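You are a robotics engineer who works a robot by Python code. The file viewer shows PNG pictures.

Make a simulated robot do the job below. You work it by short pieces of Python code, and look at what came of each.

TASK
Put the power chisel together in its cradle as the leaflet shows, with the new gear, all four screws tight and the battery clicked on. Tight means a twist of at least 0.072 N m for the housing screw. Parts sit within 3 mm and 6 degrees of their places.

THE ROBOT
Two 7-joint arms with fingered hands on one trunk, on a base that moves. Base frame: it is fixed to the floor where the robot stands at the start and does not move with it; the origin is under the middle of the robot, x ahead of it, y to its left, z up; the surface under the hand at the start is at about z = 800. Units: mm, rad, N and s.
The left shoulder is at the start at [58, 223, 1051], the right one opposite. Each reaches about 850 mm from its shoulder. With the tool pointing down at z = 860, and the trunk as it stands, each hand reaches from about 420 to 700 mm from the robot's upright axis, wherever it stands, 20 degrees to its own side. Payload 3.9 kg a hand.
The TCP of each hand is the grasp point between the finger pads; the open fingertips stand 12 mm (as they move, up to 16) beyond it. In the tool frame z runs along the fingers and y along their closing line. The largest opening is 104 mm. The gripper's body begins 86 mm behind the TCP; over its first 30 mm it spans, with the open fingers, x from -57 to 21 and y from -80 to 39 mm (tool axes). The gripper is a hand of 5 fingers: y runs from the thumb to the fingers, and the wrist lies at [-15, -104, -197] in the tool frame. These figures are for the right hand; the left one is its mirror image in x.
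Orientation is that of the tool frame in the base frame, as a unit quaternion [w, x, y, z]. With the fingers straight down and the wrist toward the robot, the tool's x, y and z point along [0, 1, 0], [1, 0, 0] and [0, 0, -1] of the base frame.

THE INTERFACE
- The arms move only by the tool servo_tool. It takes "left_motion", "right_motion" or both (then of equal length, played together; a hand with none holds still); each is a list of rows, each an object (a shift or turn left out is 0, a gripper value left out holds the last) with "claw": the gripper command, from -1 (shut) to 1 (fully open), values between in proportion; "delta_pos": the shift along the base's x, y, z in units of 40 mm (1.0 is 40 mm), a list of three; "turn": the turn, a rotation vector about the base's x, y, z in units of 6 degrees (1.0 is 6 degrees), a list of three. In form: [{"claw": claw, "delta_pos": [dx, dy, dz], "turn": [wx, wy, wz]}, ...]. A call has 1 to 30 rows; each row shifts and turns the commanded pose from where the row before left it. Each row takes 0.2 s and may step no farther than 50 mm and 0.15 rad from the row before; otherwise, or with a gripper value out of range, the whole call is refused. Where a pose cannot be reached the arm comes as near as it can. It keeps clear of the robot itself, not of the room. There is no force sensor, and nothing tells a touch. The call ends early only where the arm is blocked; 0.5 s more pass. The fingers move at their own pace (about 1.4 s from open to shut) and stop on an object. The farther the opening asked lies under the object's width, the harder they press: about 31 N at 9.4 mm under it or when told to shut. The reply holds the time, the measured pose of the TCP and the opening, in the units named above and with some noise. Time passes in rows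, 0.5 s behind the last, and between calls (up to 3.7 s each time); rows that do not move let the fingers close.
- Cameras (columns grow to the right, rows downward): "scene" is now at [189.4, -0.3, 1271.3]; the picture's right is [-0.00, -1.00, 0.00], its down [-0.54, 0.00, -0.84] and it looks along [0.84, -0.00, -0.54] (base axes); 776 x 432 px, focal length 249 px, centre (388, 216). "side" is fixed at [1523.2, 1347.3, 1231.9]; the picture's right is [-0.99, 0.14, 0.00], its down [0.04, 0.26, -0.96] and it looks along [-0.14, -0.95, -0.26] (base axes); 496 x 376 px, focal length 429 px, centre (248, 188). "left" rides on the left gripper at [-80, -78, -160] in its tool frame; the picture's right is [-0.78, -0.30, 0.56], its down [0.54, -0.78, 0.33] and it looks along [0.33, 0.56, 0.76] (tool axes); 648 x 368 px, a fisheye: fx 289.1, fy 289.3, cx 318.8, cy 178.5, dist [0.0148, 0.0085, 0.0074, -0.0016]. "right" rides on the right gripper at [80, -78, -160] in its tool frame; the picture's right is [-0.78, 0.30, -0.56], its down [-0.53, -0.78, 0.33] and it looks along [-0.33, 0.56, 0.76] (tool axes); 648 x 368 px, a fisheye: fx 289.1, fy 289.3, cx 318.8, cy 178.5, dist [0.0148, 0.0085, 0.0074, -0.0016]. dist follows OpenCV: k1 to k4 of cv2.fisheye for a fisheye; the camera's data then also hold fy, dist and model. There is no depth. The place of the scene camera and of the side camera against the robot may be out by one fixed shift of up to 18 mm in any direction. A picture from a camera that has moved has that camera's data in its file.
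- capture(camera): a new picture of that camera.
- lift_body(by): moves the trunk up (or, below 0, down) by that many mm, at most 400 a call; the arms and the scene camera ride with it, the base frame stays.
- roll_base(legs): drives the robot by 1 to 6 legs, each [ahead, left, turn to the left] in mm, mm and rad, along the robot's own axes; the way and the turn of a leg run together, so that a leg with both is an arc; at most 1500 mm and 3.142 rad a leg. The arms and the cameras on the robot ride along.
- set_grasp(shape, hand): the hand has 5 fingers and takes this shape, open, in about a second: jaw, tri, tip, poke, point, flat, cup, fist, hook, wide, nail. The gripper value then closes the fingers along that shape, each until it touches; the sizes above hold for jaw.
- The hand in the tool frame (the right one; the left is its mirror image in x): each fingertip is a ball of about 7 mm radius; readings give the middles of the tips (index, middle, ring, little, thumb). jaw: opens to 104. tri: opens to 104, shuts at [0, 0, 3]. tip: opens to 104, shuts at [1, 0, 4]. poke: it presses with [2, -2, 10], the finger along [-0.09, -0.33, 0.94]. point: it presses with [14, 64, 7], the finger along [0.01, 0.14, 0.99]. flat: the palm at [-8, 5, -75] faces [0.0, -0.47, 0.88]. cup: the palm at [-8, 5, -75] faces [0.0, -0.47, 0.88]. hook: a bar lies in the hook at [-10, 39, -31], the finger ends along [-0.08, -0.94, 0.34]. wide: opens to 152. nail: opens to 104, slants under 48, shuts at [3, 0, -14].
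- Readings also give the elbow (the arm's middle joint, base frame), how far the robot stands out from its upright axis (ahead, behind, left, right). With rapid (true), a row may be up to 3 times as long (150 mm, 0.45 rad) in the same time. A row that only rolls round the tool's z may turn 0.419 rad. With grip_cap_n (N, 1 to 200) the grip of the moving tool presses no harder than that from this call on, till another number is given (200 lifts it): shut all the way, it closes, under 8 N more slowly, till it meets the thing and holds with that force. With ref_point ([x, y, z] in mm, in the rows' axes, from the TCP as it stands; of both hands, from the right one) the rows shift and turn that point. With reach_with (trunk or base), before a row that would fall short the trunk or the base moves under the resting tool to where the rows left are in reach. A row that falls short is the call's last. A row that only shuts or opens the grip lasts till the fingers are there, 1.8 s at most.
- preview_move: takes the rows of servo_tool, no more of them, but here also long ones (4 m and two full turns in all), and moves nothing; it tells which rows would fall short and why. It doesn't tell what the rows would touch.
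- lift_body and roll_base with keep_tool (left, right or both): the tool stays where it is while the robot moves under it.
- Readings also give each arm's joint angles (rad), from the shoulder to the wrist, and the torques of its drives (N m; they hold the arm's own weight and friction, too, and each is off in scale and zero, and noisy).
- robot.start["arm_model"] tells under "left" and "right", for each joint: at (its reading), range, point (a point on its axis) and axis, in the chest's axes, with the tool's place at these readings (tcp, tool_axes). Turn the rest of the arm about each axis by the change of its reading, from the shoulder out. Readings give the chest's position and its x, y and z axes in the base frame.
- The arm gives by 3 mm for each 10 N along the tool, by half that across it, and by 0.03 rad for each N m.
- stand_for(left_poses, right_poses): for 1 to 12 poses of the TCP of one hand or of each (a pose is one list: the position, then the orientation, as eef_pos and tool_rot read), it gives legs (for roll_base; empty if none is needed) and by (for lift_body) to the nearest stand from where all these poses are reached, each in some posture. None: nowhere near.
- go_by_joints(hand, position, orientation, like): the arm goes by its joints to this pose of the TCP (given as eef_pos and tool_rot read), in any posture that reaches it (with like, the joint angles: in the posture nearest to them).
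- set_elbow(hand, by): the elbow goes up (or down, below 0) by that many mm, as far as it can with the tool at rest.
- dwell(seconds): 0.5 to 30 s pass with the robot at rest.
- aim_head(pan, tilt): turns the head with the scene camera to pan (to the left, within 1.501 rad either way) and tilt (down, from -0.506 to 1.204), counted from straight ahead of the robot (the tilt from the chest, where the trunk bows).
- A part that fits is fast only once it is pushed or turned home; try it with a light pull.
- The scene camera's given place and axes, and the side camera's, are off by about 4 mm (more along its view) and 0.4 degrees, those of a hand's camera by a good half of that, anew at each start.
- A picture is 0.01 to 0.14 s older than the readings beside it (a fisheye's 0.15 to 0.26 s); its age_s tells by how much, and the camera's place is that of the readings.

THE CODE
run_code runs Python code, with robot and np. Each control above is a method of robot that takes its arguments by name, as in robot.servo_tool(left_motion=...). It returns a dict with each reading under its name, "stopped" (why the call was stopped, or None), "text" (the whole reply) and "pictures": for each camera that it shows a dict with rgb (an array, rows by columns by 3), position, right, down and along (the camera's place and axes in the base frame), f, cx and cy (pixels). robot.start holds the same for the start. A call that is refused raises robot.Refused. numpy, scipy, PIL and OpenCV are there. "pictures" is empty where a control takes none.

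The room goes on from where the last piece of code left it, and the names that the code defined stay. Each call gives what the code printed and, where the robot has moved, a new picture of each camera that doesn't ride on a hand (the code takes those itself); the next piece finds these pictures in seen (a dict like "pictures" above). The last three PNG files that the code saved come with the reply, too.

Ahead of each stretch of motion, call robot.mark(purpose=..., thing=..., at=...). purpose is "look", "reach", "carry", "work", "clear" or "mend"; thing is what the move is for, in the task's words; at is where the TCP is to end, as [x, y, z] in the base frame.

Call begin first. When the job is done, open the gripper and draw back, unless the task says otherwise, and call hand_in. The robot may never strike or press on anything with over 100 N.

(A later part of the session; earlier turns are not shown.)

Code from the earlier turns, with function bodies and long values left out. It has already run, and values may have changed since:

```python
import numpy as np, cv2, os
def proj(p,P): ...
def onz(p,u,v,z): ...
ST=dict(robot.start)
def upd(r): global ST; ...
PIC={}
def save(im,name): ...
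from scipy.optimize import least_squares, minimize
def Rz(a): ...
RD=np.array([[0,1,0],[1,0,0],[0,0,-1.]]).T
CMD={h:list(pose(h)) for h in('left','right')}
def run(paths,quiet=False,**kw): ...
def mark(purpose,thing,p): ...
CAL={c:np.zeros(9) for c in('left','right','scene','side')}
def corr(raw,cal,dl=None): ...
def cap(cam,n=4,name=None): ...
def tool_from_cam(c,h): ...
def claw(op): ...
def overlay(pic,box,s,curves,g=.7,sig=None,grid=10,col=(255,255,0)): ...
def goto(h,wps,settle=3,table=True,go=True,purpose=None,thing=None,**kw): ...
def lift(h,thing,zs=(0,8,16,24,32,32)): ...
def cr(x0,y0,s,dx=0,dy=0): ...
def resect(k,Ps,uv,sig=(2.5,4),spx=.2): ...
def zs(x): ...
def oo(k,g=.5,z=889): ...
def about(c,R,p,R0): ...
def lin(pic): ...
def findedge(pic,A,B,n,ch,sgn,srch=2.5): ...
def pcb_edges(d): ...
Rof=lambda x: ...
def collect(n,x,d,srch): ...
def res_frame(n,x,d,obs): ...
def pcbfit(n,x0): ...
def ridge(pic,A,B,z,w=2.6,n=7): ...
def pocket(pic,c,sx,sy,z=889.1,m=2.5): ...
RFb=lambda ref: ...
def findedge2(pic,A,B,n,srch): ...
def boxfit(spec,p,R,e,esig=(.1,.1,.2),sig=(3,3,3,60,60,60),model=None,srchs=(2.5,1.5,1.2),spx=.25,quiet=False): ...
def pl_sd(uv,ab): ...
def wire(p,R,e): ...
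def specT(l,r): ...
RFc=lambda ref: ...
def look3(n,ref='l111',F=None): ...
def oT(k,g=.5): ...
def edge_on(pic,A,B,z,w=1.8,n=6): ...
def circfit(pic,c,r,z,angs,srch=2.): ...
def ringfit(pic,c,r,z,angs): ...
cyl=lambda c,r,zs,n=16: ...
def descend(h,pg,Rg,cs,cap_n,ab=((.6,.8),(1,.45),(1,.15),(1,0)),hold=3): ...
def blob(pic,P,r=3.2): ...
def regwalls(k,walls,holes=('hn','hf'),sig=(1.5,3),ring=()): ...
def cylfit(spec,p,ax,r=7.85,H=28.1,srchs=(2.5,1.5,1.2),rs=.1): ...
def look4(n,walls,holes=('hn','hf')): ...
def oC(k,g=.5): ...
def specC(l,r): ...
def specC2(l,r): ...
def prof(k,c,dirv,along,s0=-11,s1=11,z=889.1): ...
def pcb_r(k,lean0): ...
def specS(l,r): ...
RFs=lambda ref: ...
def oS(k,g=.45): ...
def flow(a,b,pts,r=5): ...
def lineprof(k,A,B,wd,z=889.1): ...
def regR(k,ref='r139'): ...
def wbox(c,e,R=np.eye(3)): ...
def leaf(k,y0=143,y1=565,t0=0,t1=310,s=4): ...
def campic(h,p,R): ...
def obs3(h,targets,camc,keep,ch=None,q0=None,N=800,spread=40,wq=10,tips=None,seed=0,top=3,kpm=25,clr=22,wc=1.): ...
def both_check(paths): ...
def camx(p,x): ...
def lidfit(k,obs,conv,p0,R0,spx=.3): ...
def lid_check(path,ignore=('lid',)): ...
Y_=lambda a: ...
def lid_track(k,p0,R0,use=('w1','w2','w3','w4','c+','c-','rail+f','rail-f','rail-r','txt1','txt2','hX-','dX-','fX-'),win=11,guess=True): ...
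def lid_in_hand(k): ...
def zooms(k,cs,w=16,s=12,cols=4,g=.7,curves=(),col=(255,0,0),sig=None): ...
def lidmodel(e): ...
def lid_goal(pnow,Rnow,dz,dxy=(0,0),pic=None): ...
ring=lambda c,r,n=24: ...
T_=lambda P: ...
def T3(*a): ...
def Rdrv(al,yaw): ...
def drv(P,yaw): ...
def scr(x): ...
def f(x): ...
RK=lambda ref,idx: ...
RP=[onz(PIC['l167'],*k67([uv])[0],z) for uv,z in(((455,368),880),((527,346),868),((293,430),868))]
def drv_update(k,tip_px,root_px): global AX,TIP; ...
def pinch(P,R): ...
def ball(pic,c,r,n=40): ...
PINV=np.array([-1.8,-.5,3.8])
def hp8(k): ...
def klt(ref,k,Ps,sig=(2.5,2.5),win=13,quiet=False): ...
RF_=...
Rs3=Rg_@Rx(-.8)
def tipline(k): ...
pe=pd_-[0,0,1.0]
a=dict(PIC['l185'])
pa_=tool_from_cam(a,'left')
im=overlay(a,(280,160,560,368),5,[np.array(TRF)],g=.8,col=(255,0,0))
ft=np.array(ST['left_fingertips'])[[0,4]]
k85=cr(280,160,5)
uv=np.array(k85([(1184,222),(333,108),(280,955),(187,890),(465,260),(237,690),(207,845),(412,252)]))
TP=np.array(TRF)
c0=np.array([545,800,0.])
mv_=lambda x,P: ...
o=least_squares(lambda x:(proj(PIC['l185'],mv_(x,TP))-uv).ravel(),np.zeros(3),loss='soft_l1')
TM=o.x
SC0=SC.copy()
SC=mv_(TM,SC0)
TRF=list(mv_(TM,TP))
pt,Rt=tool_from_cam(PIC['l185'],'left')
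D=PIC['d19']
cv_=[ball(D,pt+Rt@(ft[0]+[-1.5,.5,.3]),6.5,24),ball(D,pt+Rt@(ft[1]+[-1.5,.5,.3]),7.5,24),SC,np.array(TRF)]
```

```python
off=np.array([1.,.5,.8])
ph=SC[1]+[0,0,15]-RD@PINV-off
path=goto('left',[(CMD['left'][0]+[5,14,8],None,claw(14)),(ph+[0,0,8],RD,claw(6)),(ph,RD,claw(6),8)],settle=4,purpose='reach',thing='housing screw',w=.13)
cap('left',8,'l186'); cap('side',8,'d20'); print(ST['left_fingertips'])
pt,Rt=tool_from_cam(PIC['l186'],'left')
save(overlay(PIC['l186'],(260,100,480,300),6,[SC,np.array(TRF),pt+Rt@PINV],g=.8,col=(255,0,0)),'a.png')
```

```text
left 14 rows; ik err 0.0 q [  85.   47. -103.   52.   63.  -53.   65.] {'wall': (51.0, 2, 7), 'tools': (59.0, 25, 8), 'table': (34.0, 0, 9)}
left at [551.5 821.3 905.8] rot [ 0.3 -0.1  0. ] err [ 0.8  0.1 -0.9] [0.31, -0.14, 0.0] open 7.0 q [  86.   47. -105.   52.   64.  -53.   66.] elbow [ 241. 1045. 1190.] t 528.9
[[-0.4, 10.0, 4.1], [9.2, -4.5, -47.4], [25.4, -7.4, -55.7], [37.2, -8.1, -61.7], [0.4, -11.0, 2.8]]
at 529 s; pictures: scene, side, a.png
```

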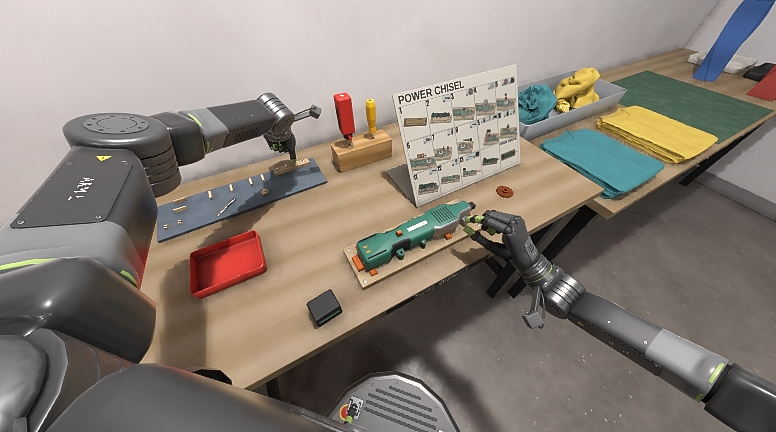

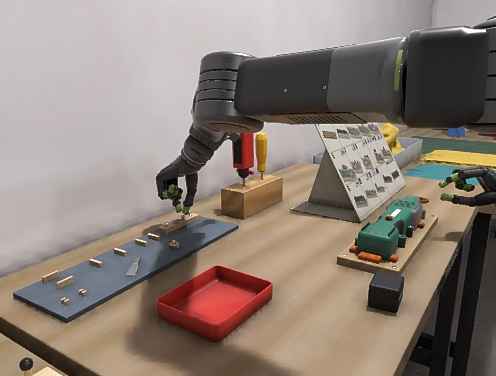

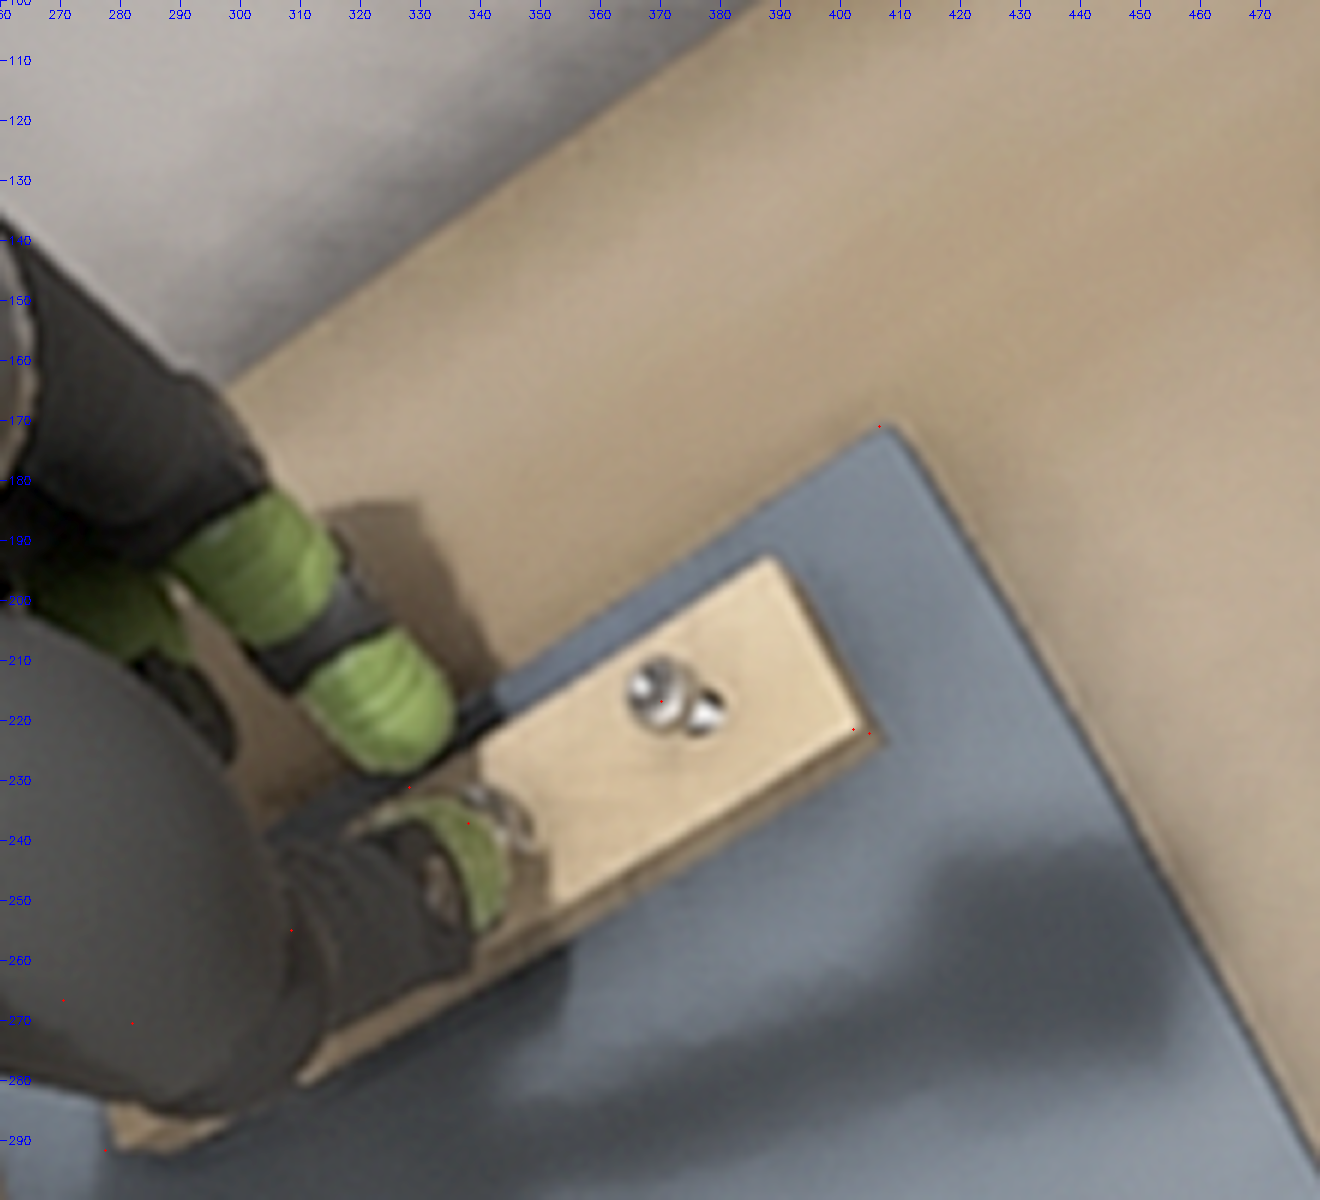

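```python
k86=cr(260,100,6)
resect('l186',[TRF[1],TRF[7],TRF[4],TRF[2]],k86([(886,424),(862,728),(888,742),(114,1148)]),sig=(1.5,1.5),spx=.5)
pt,Rt=tool_from_cam(PIC['l186'],'left'); print(pt+Rt@PINV-SC[1]); ft=np.array(ST['left_fingertips'])[[0,4]]
print('s0',onz(PIC['l186'],*k86([(655,686)])[0],888.5),onz(PIC['l186'],*k86([(705,714)])[0],881),'far corner',onz(PIC['l186'],*k86([(772,555)])[0],881))
D=PIC['d20']; cv_=[ball(D,pt+Rt@(ft[0]+[-1.5,.5,.3]),6.5,24),ball(D,pt+Rt@(ft[1]+[-1.5,.5,.3]),7.5,24),SC,np.array(TRF)]
save(np.hstack([overlay(D,(160,190,205,235),20,cv_,g=.7,col=(255,0,0)),overlay(PIC['l186'],(308,205,358,255),18,[SC,ring(SC[1],4),pt+Rt@PINV]+tipline('l186'),g=.8,col=(255,0,0))]),'a.png')
```

```text
resect [ 0.3  0.9  0.6  0.2 -0.1  0.2] [[0.3, 0.3], [0.2, 0.0], [-1.6, -1.6], [-0.0, 0.3]]
[ 1.9  0.1 13.9]
s0 [554.7 793.2 888.5] [551.7 791.3 881. ] far corner [564.7 775.6 881. ]
at 529 s; pictures: a.png
```

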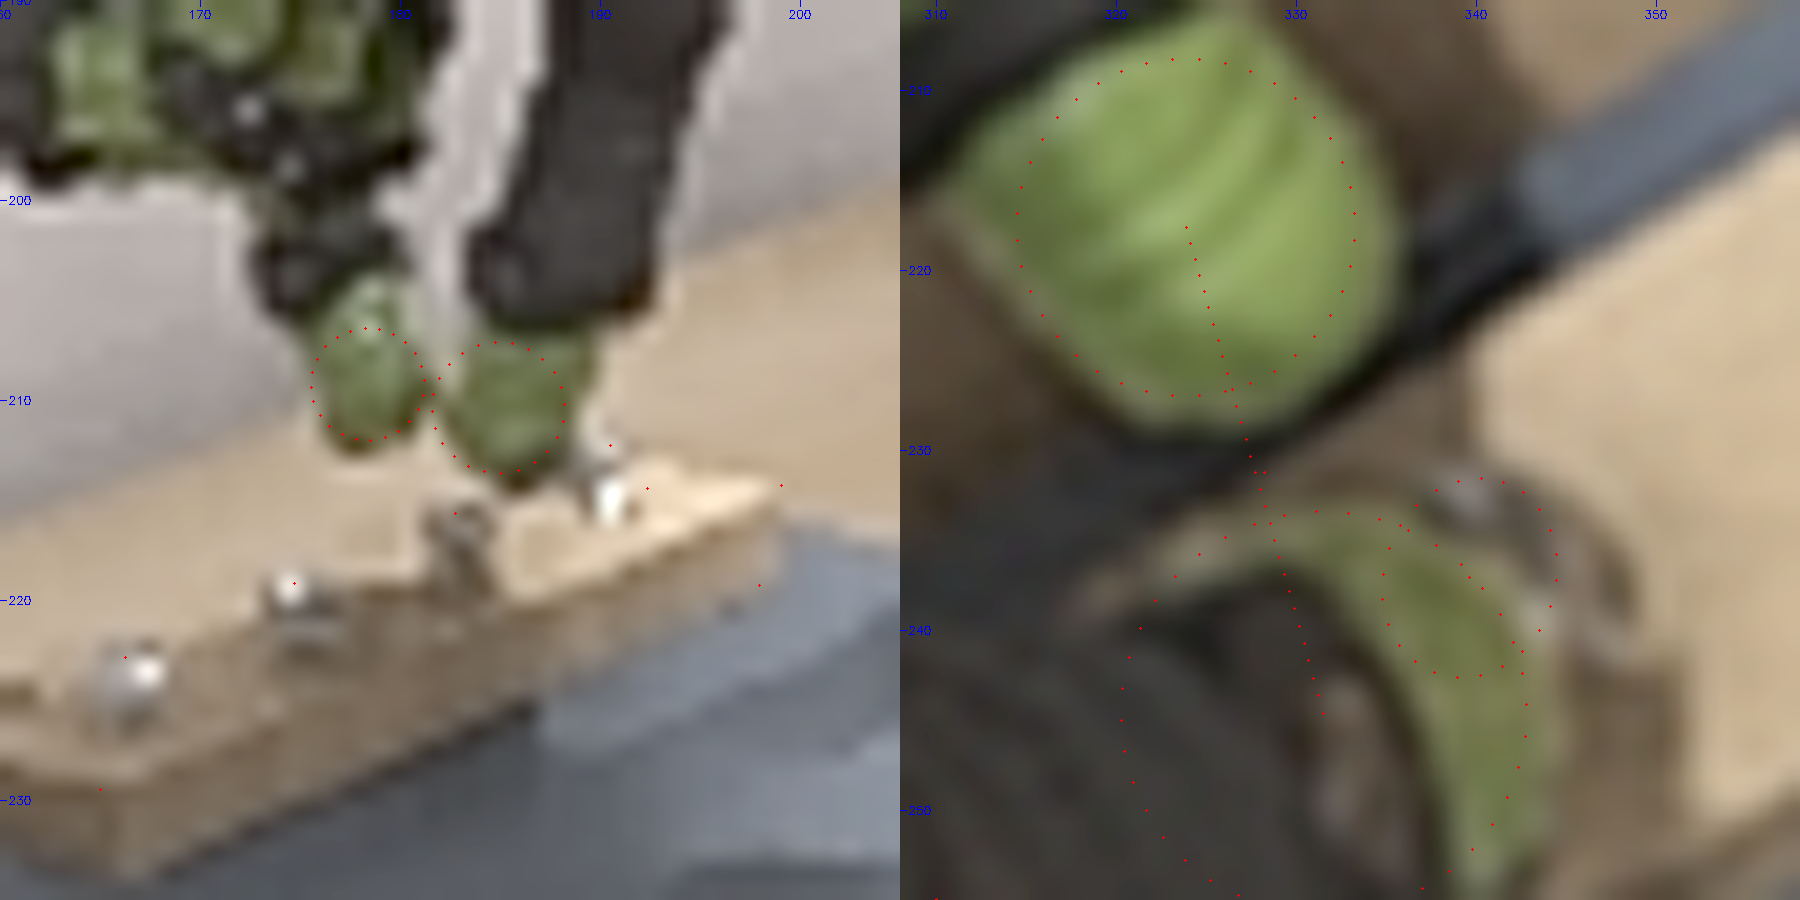

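```python
TRF.append(onz(PIC['l186'],*k86([(772,555)])[0],881))
pa=CMD['left'][0]+[-3,-.7,-8.2]
run({'left':[(pa+[0,0,z],RD,claw(6)) for z in(6,3,0,0,0)]},grip_cap_n=6)
cap('left',8,'l187'); cap('side',8,'d21'); print(ST['left_fingertips'])
TF2=[TRF[0],TRF[1],TRF[7],TRF[8],TRF[2],onz(PIC['l186'],*k86([(665,692)])[0],887.5)]
klt('l186','l187',TF2,sig=(2,1.2)); pt,Rt=tool_from_cam(PIC['l187'],'left'); print(pt+Rt@PINV-SC[1])
D=PIC['d21']; cv_=[ball(D,pt+Rt@(ft[0]+[-1.5,.5,.3]),6.5,24),ball(D,pt+Rt@(ft[1]+[-1.5,.5,.3]),7.5,24),SC]
save(np.hstack([overlay(D,(160,190,205,235),20,cv_,g=.7,col=(255,0,0)),overlay(PIC['l187'],(308,205,358,255),18,[SC,ring(SC[1],4),pt+Rt@PINV],g=.8,col=(255,0,0))]),'a.png')
```

```text
left at [549.8 820.1 898.9] rot [ 0.3 -0.1  0. ] err [ 2.1 -0.4  0.4] [0.31, -0.14, 0.0] open 7.0 q [  85.   47. -105.   52.   63.  -52.   67.] elbow [ 239. 1040. 1184.] t 530.0
[[-0.4, 10.0, 4.1], [9.2, -4.5, -47.4], [25.4, -7.4, -55.7], [37.2, -8.1, -61.7], [0.4, -11.0, 2.8]]
klt l187 5 of 6 med 0.06 [ 0.8  0.2  0.4  0.1  0.1 -1. ] sd [0.3 0.2 0.3]
[-1. -1.  6.]
at 530 s; pictures: scene, side, a.png
```

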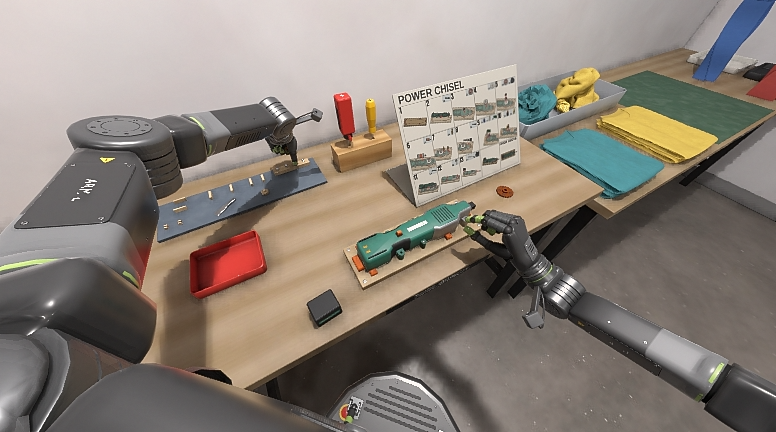

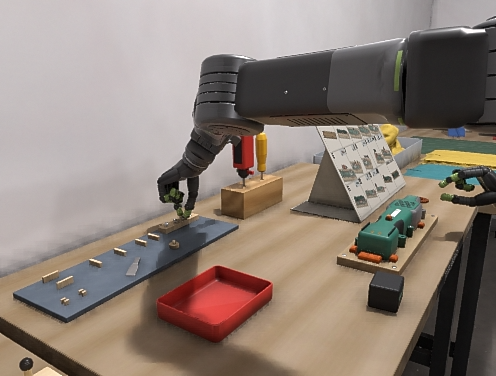

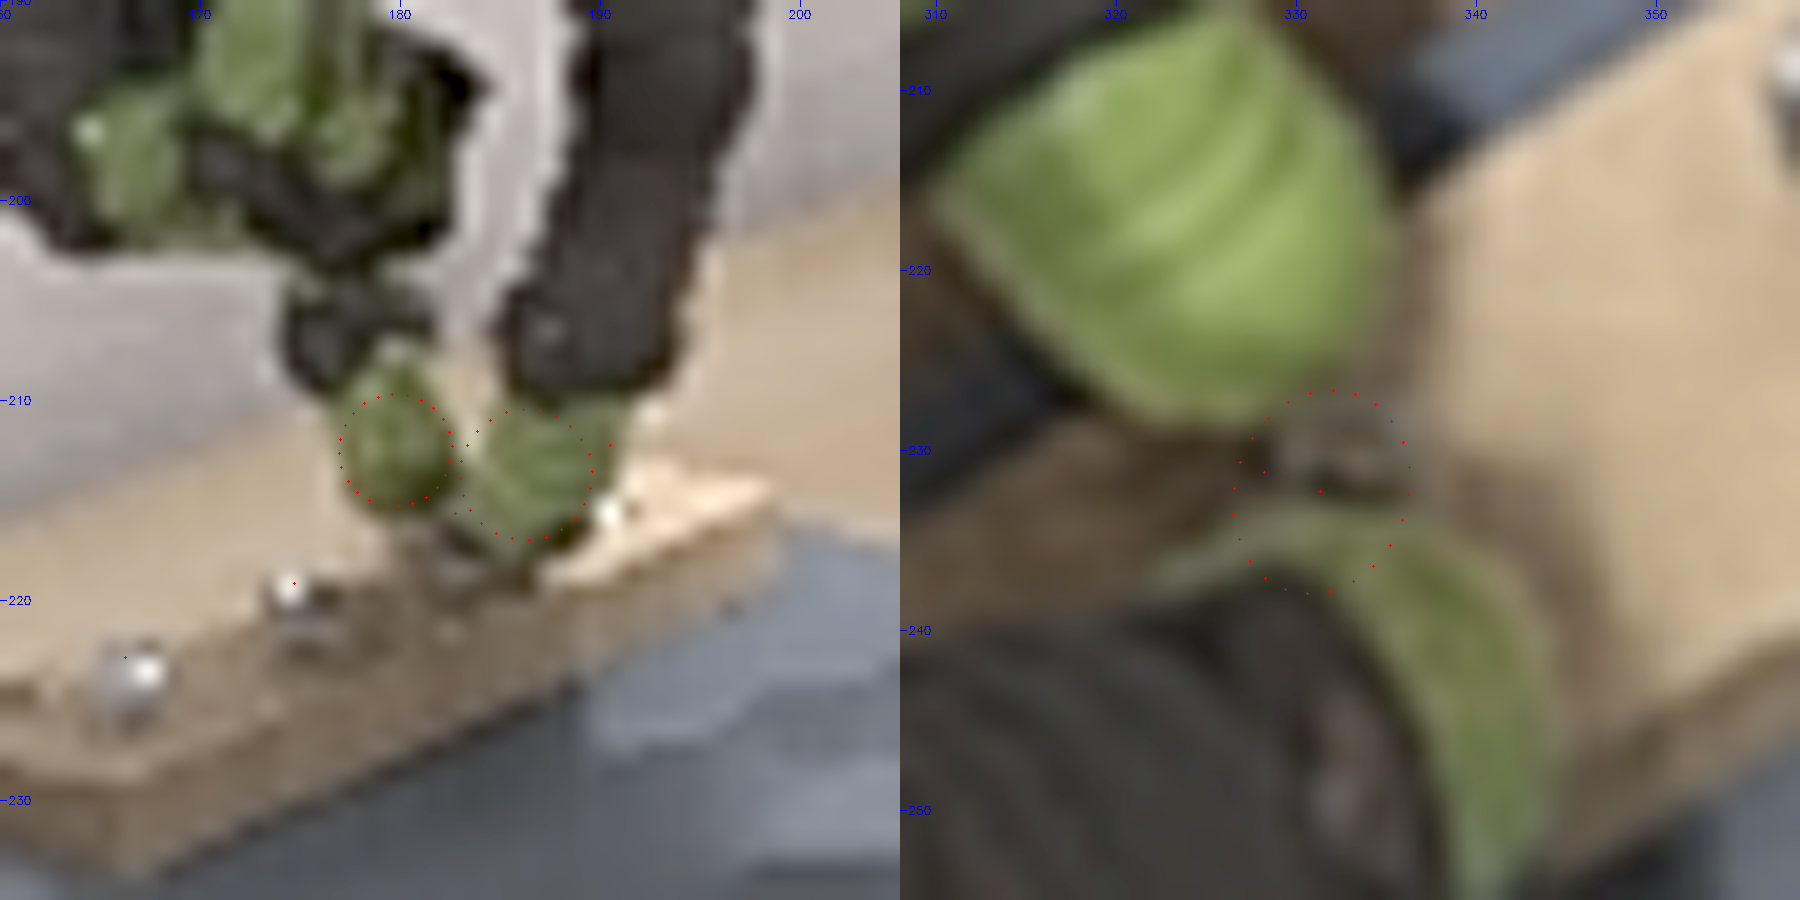

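```python
pb=pa+[0,.3,-4]
run({'left':[(pb+[0,0,1.5],RD,claw(6)),(pb,RD,claw(6)),(pb,RD,claw(6))]})
cap('left',6,'l188'); klt('l186','l188',TF2,sig=(2,1.2)); pt,Rt=tool_from_cam(PIC['l188'],'left'); print(pt+Rt@PINV-SC[1],ST['left_fingertips'])
run({'left':[(pb,RD,-1)]*4}); print(ST['left_fingertips'])
cap('left',6,'l189'); cap('side',8,'d22')
save(np.hstack([overlay(PIC[k],(308,205,358,255),12,[],g=.7,col=(255,0,0)) for k in('l188','l189')]+[overlay(PIC['d22'],(165,195,205,235),15,[],g=.7)]),'a.png')
```

```text
left at [548.7 820.8 894.1] rot [ 0.3 -0.1  0. ] err [ 1.  -0.  -0.4] [0.31, -0.14, 0.0] open 7.0 q [  85.   47. -105.   52.   63.  -52.   67.] elbow [ 241. 1043. 1183.] t 531.0
klt l188 5 of 6 med 0.06 [ 0.2  0.8 -0.   0.1  0.1 -0.5] sd [0.3 0.3 0.3]
[-1.5 -0.6  3. ] [[-0.4, 10.0, 4.1], [9.2, -4.5, -47.4], [25.4, -7.4, -55.7], [37.2, -8.1, -61.7], [0.4, -11.0, 2.8]]
left at [548.7 820.8 894.1] rot [ 0.4 -0.  -0.1] err [ 1.  -0.  -0.4] [0.36, -0.03, -0.1] open 3.6 q [  85.   47. -105.   52.   63.  -52.   67.] elbow [ 241. 1043. 1183.] t 532.3
[[-1.6, 7.9, 3.8], [8.4, -3.4, -55.0], [23.8, -6.7, -61.8], [36.3, -7.9, -68.0], [-0.2, -9.9, 3.3]]
at 532 s; pictures: scene, side, a.png
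```

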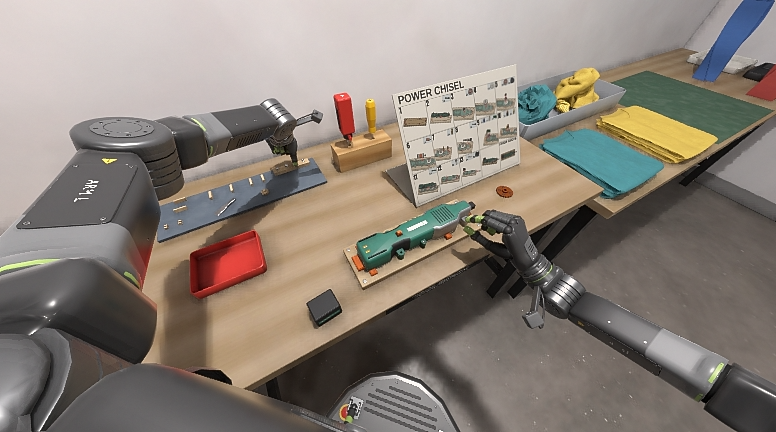

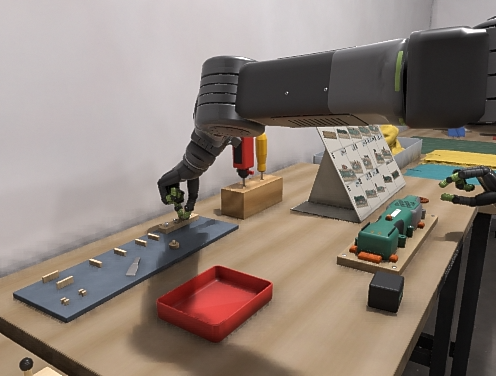

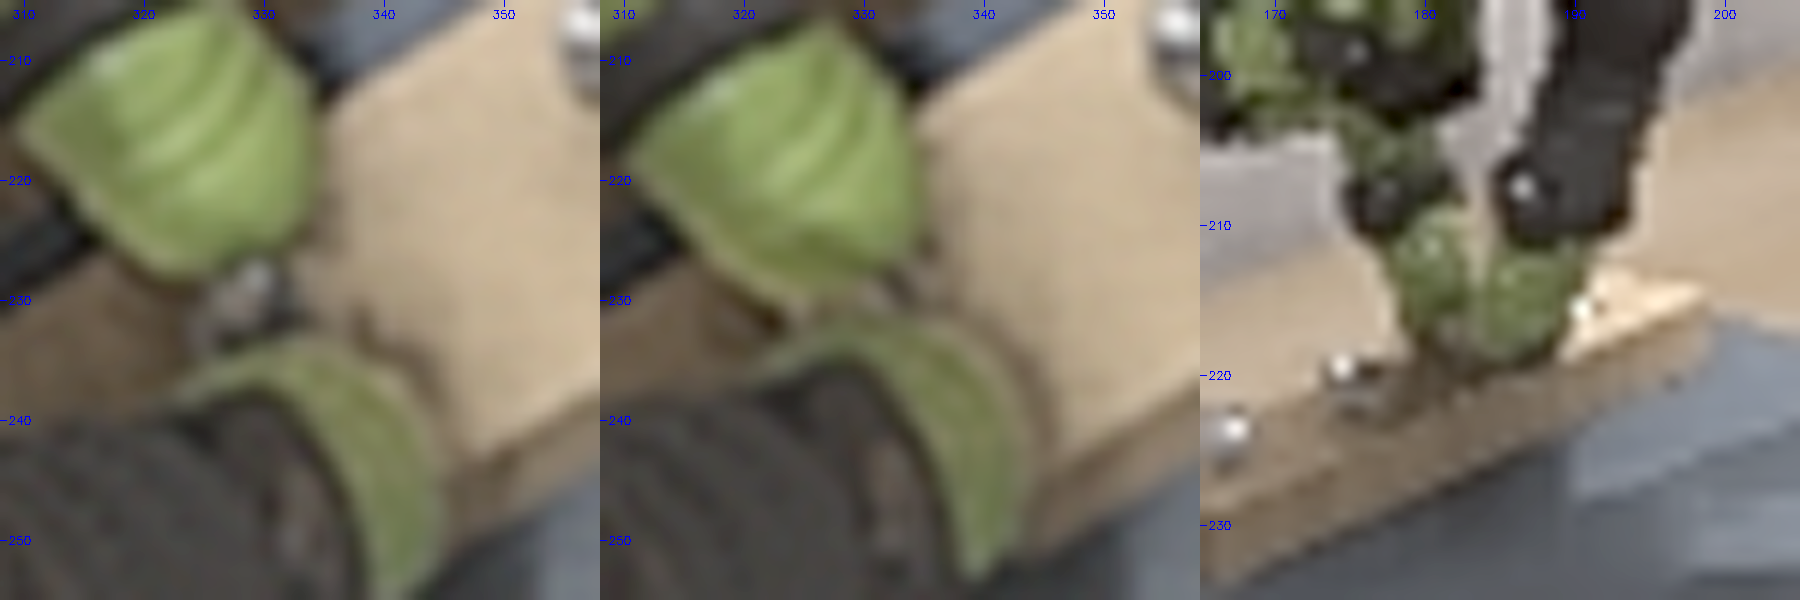

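```python
lift('left','housing screw',zs=(3,9,17,25,32,32))
cap('left',8,'l190'); cap('side',8,'d23')
save(np.hstack([overlay(PIC['l190'],(305,205,375,265),14,[],g=.7,col=(255,0,0)),overlay(PIC['d23'],(165,185,205,227),20,[],g=.7)]),'a.png')
```

```text
left at [549.5 822.1 926.2] rot [ 0.4 -0.   0. ] err [ 1.8  1.3 -0.3] [0.36, -0.03, 0.0] open 0.1 q [  88.   49. -103.   55.   63.  -56.   66.] elbow [ 242. 1048. 1200.] t 534.0
[[-1.8, 3.2, 3.6], [9.3, -3.7, -52.0], [25.4, -6.7, -60.2], [35.8, -7.8, -65.7], [-0.1, -6.1, 2.8]]
at 543 s; pictures: scene, side, a.png
```

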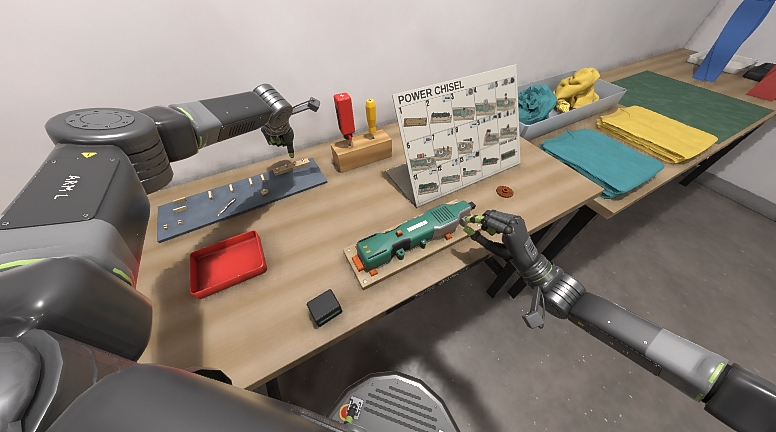

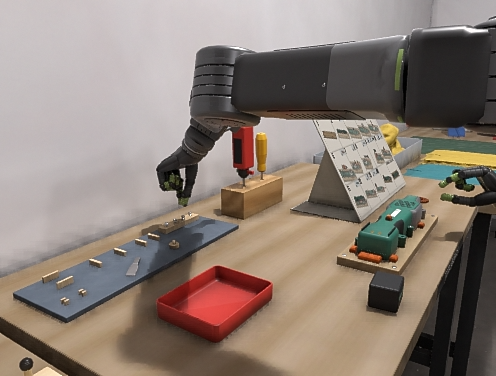

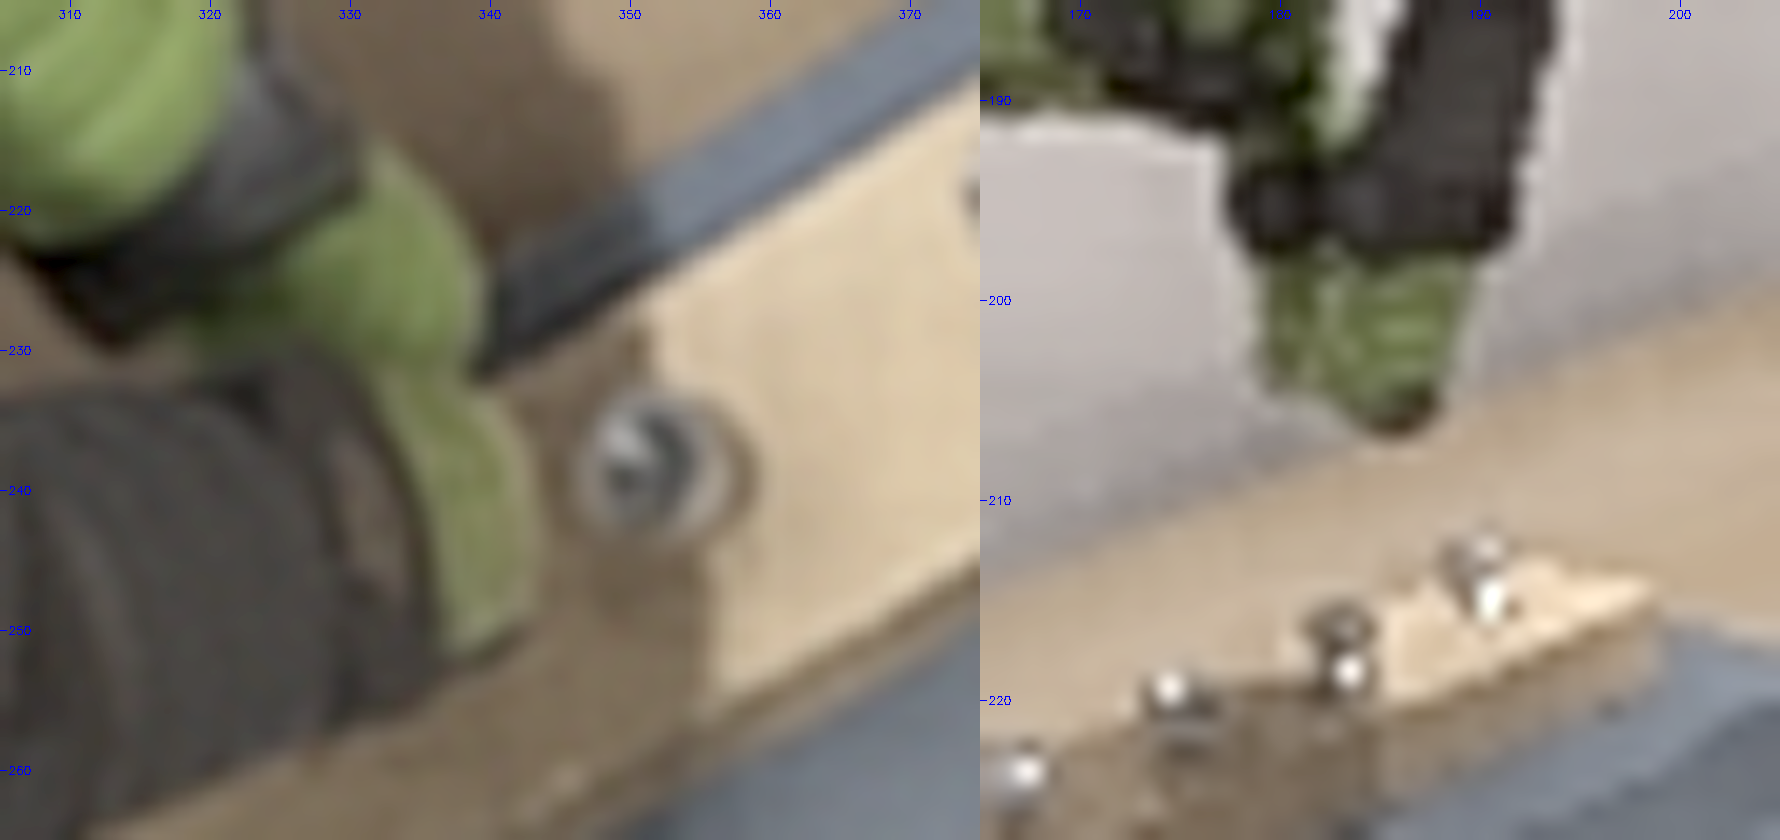

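```python
TF3=[TRF[0],TRF[1],TRF[7],TRF[8],TRF[2],TF2[5]]
klt('l186','l190',TF3,sig=(2,1.2)); pt,Rt=tool_from_cam(PIC['l190'],'left'); top=onz(PIC['l190'],351.3,238.3,888.7); print(pt+Rt@PINV-SC[1],top-SC[1])
pa=pb+[top[0]-SC[1][0]+.4,top[1]-SC[1][1],0]; print(pa-pb)
mark('mend','housing screw',pa-[0,0,4])
run({'left':[(pa+[0,0,z],RD,claw(c_)) for z,c_ in((26,8),(17,8),(9,7),(4,7),(1,7),(1,7))]},grip_cap_n=6)
cap('left',8,'l191'); cap('side',8,'d24'); klt('l186','l191',TF3,sig=(2,1.2)); pt,Rt=tool_from_cam(PIC['l191'],'left'); print(pt+Rt@PINV-top,ST['left_fingertips'])
save(np.hstack([overlay(PIC['l191'],(308,205,358,255),16,[ring(top,4),pt+Rt@PINV],g=.7,col=(255,0,0)),overlay(PIC['d24'],(165,195,205,235),20,[],g=.7)]),'a.png')
```

```text
klt l190 5 of 6 med 0.06 [ 0.6  0.2  1.1 -0.  -0.1 -0. ] sd [0.3 0.3 0.3]
[-1.  -0.1 34.1] [0.  0.1 0. ]
[0.4 0.1 0. ]
left at [549.2 821.  894. ] rot [ 0.4 -0.   0. ] err [ 1.1  0.2 -1.5] [0.36, -0.03, 0.0] open 6.1 q [  84.   47. -103.   52.   62.  -53.   67.] elbow [ 242. 1044. 1178.] t 545.1
klt l191 6 of 6 med 0.06 [-0.4 -0.3  0.9  0.2  0.1 -3.8] sd [0.3 0.2 0.2]
[-0.5 -0.1  3.1] [[-0.4, 11.7, 3.3], [9.5, -4.1, -47.7], [24.6, -6.5, -54.3], [36.6, -7.7, -61.8], [0.3, -13.0, 3.4]]
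at 545 s; pictures: scene, side, a.png
```

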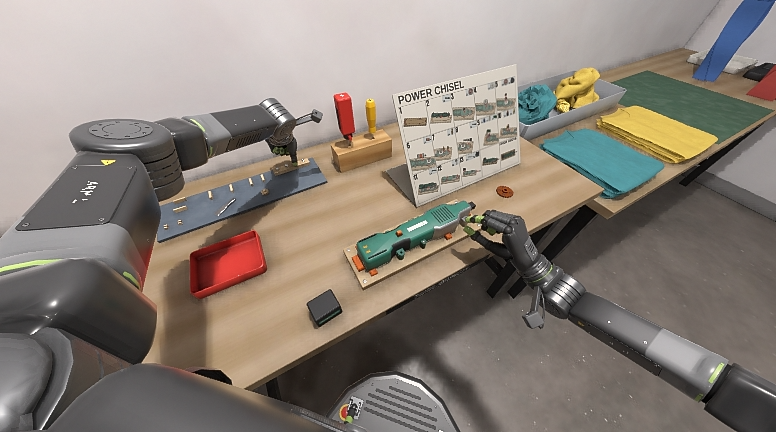

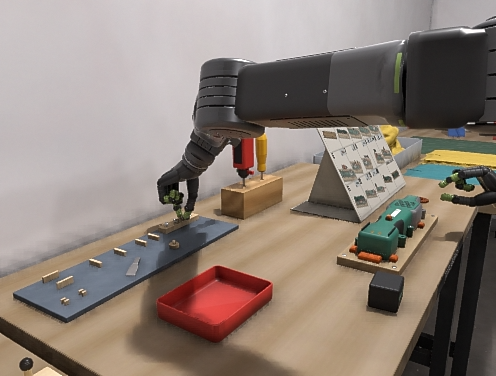

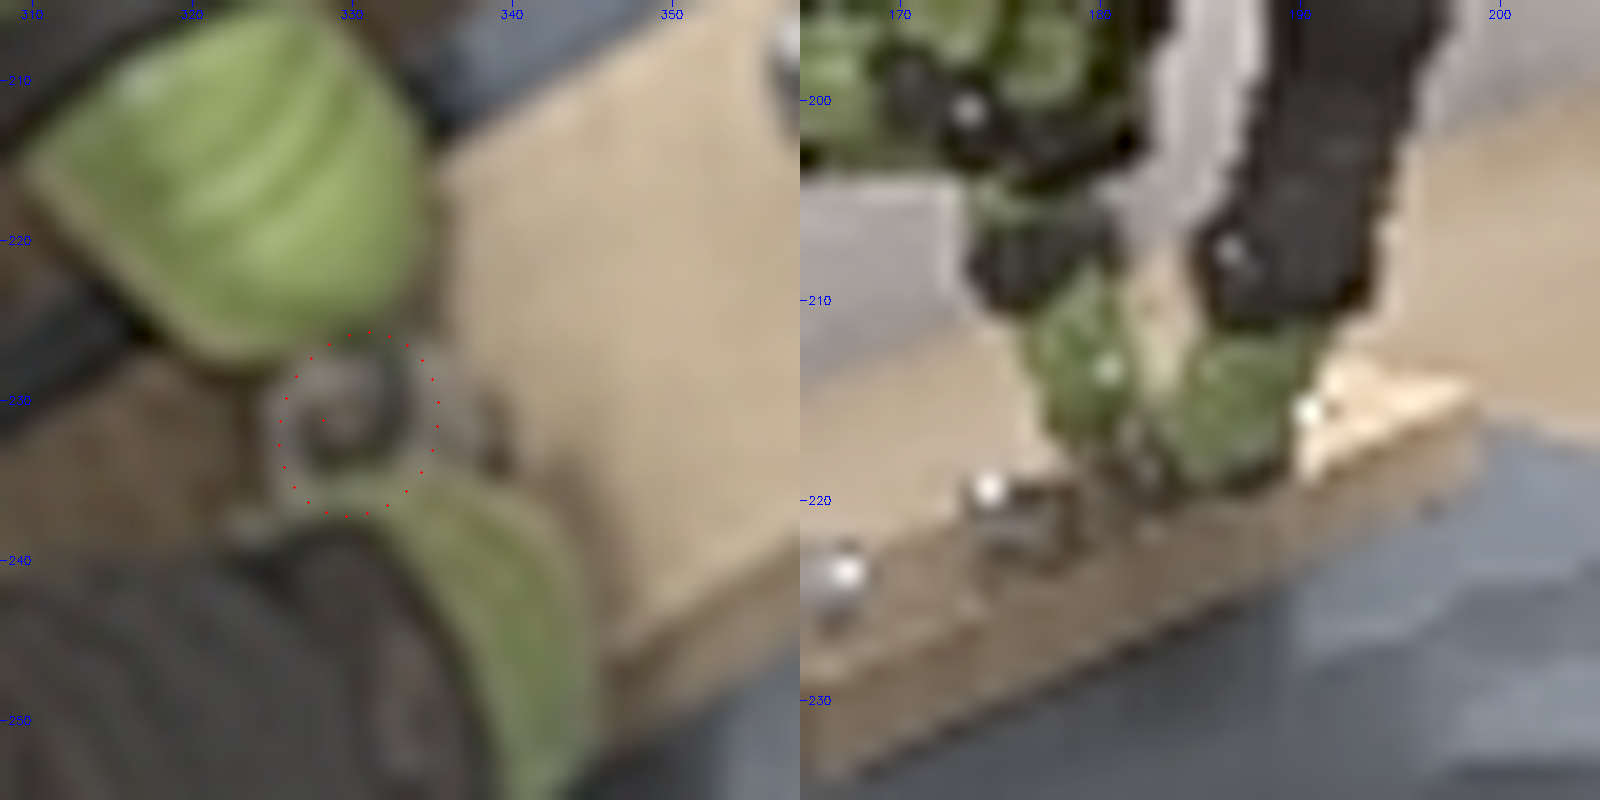

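```python
pb=pa+[0,0,-2.8]
run({'left':[(pb+[0,0,1.8],RD,claw(7)),(pb,RD,claw(7)),(pb,RD,claw(7))]})
cap('left',6,'l192'); klt('l186','l192',TF3,sig=(2,1.2)); pt,Rt=tool_from_cam(PIC['l192'],'left'); print(pt+Rt@PINV-top,ST['left_fingertips'])
run({'left':[(pb,RD,-1)]*4}); print(ST['left_fingertips'])
cap('left',6,'l193'); cap('side',8,'d25');klt('l186','l193',TF3,sig=(2,1.2)); pt,Rt=tool_from_cam(PIC['l193'],'left'); print(pt+Rt@PINV-top)
save(np.hstack([overlay(PIC[k],(308,205,358,255),12,[],g=.7,col=(255,0,0)) for k in('l192','l193')]+[overlay(PIC['d25'],(165,195,205,235),15,[],g=.7)]),'a.png')
```

```text
left at [550.8 821.9 893.4] rot [ 0.2 -0.1  0. ] err [2.7 1.1 1.7] [0.21, -0.09, 0.0] open 6.6 q [  85.   47. -106.   52.   63.  -51.   67.] elbow [ 242. 1042. 1184.] t 545.9
klt l192 5 of 6 med 0.04 [ 0.1  1.3  1.3  0.  -0.1 -0.1] sd [0.2 0.2 0.2]
[-0.5  0.   1. ] [[-0.4, 11.7, 3.3], [9.5, -4.1, -47.7], [24.6, -6.5, -54.3], [36.6, -7.7, -61.8], [0.3, -13.0, 3.4]]
left at [551.1 822.3 893.3] rot [ 0.3 -0.1  0. ] err [3.  1.4 1.6] [0.31, -0.14, 0.0] open 3.9 q [  85.   47. -106.   52.   63.  -52.   67.] elbow [ 242. 1042. 1184.] t 547.3
[[-0.4, 11.7, 3.3], [7.6, -3.8, -54.0], [25.0, -7.3, -61.5], [35.3, -7.9, -66.8], [-0.6, -10.2, 2.8]]
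klt l193 5 of 6 med 0.09 [ 0.5  0.   0.8  0.  -0.1 -1.1] sd [0.3 0.2 0.3]
[-0.2  0.4  1.1]
at 547 s; pictures: scene, side, a.png
```

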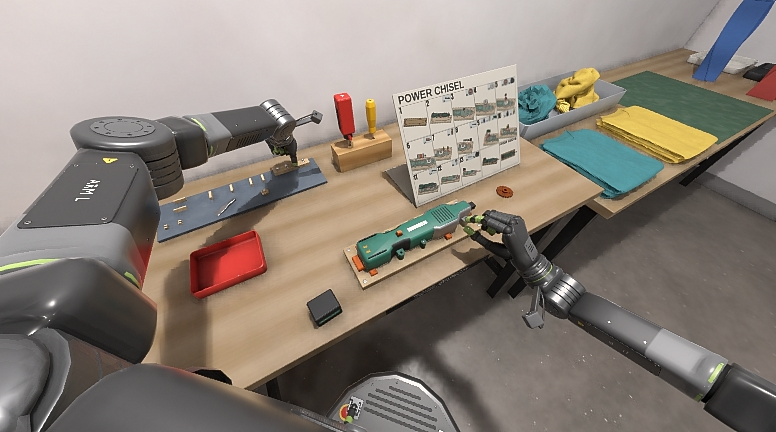

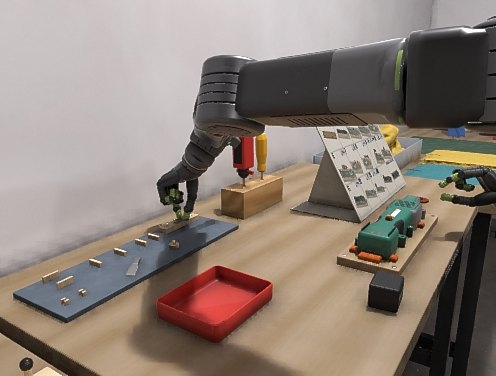

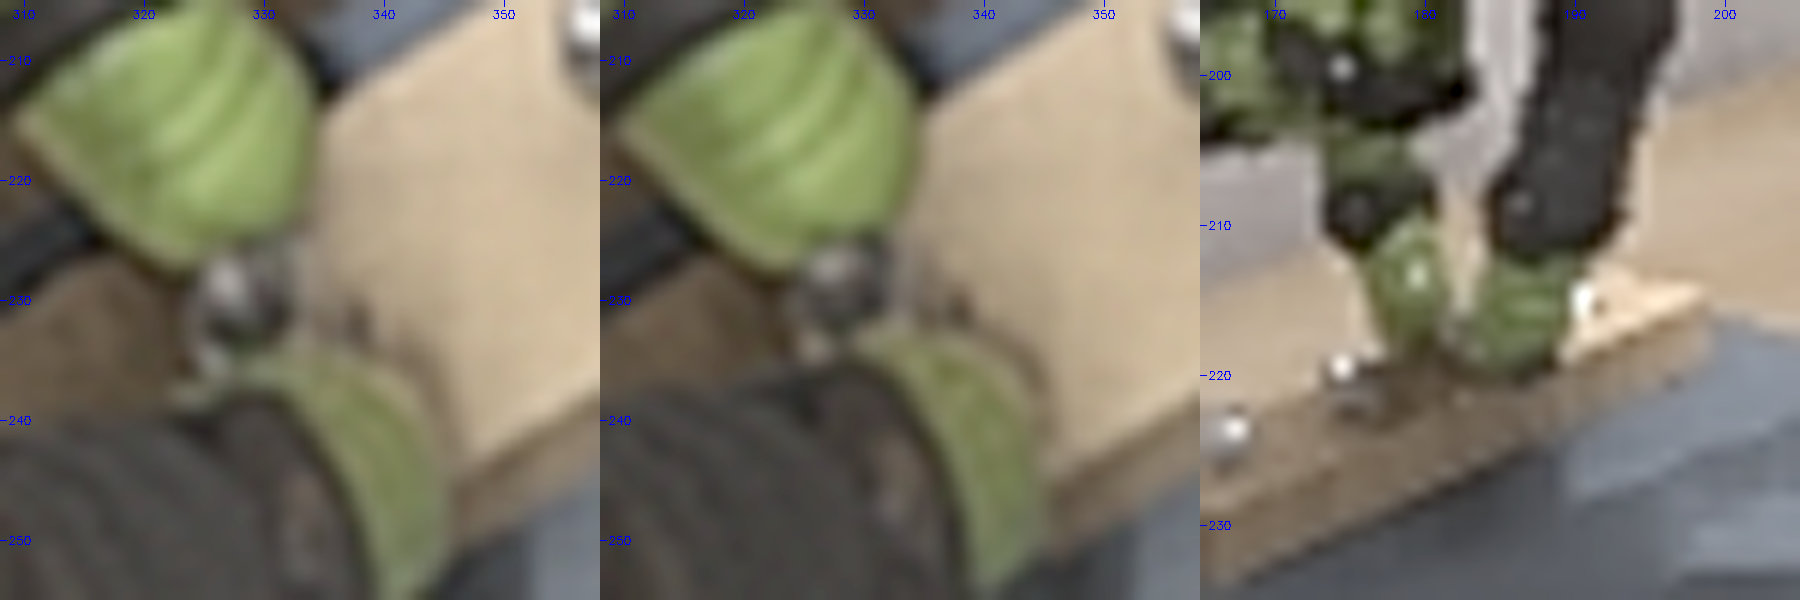

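```python
lift('left','housing screw',zs=(1.5,4,9,17,25,32,32))
cap('left',8,'l194'); cap('side',8,'d26')
save(np.hstack([overlay(PIC['l194'],(305,205,375,265),14,[],g=.7,col=(255,0,0)),overlay(PIC['d26'],(165,185,205,227),20,[],g=.7)]),'a.png')
```

```text
left at [549.4 823.4 923.9] rot [ 0.3 -0.1  0. ] err [1.3 2.6 0.2] [0.31, -0.14, 0.0] open 4.7 q [  88.   49. -104.   54.   63.  -55.   66.] elbow [ 242. 1052. 1193.] t 549.1
[[-2.4, 8.9, 3.8], [8.3, -2.3, -58.7], [25.5, -4.6, -64.9], [36.7, -5.5, -71.3], [0.5, -9.0, 2.7]]
at 549 s; pictures: scene, side, a.png
```

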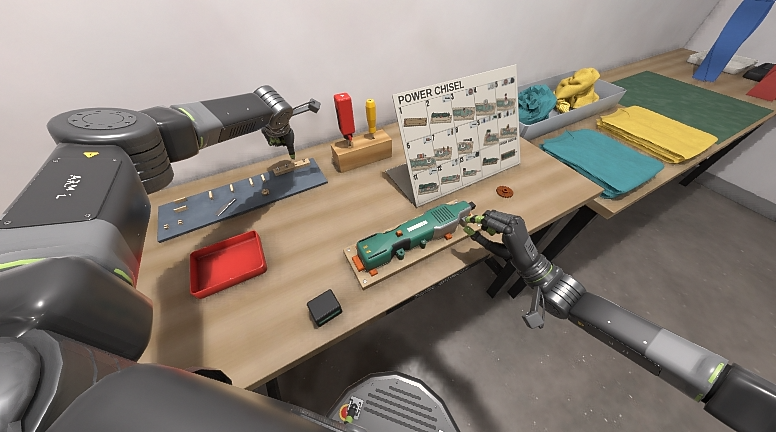

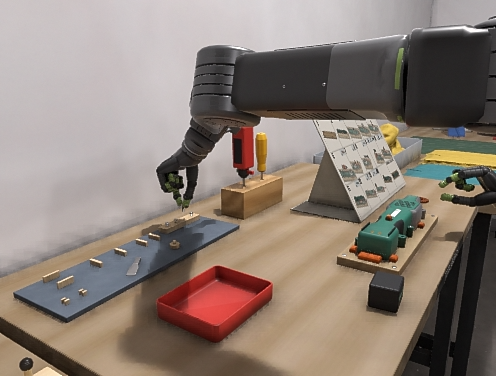

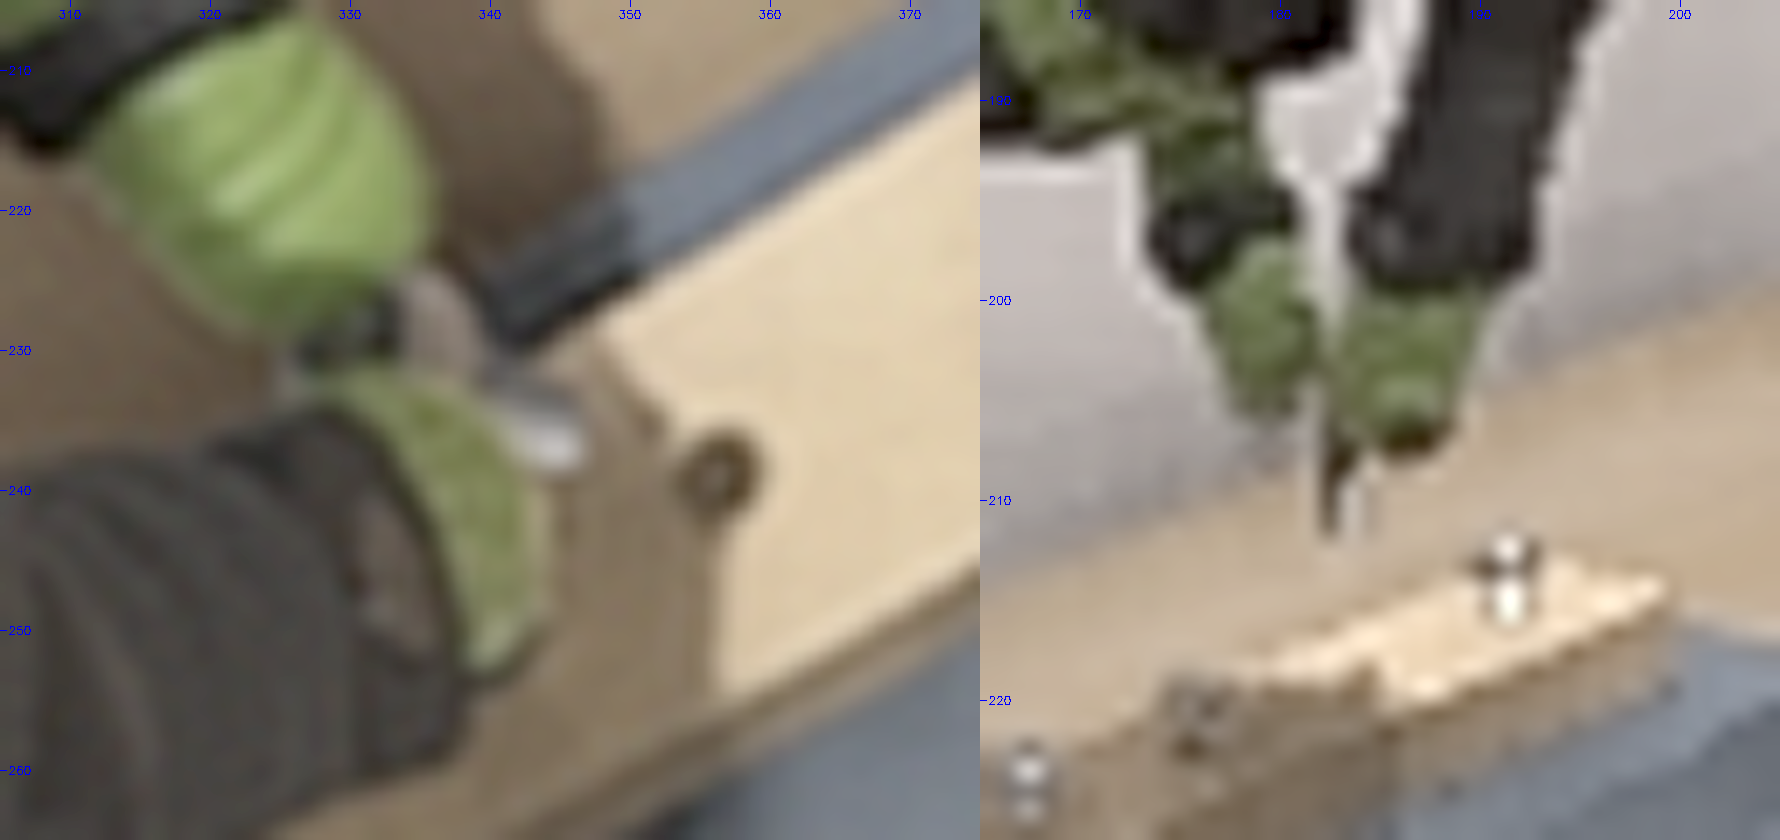

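```python
upd(robot.dwell(seconds=1.0)); print(ST['left_fingertips'],ST['left_opening'],ST['time'])
cap('left',8,'l195')
print(flow('l194','l195',[(344,236,0,0),(335,228,0,0),(325,218,0,0),(338,243,0,0)],r=4))
save(np.hstack([overlay(PIC[k],(315,210,360,255),18,[],g=.7,col=(255,0,0)) for k in('l194','l195')]),'a.png')
```

```text
[[-0.6, 5.8, 5.1], [8.7, -3.5, -47.1], [24.5, -7.9, -54.3], [35.9, -9.6, -61.0], [-0.4, -6.1, 3.0]] 0.2 550.1
[(np.float64(-2.625), np.float64(-1.375), 0.58), (np.float64(-1.5), np.float64(3.0), 0.65), (np.float64(3.0), np.float64(1.0), 0.76), (np.float64(-1.5), np.float64(-3.0), 0.98)]
at 550 s; pictures: scene, side, a.png
```

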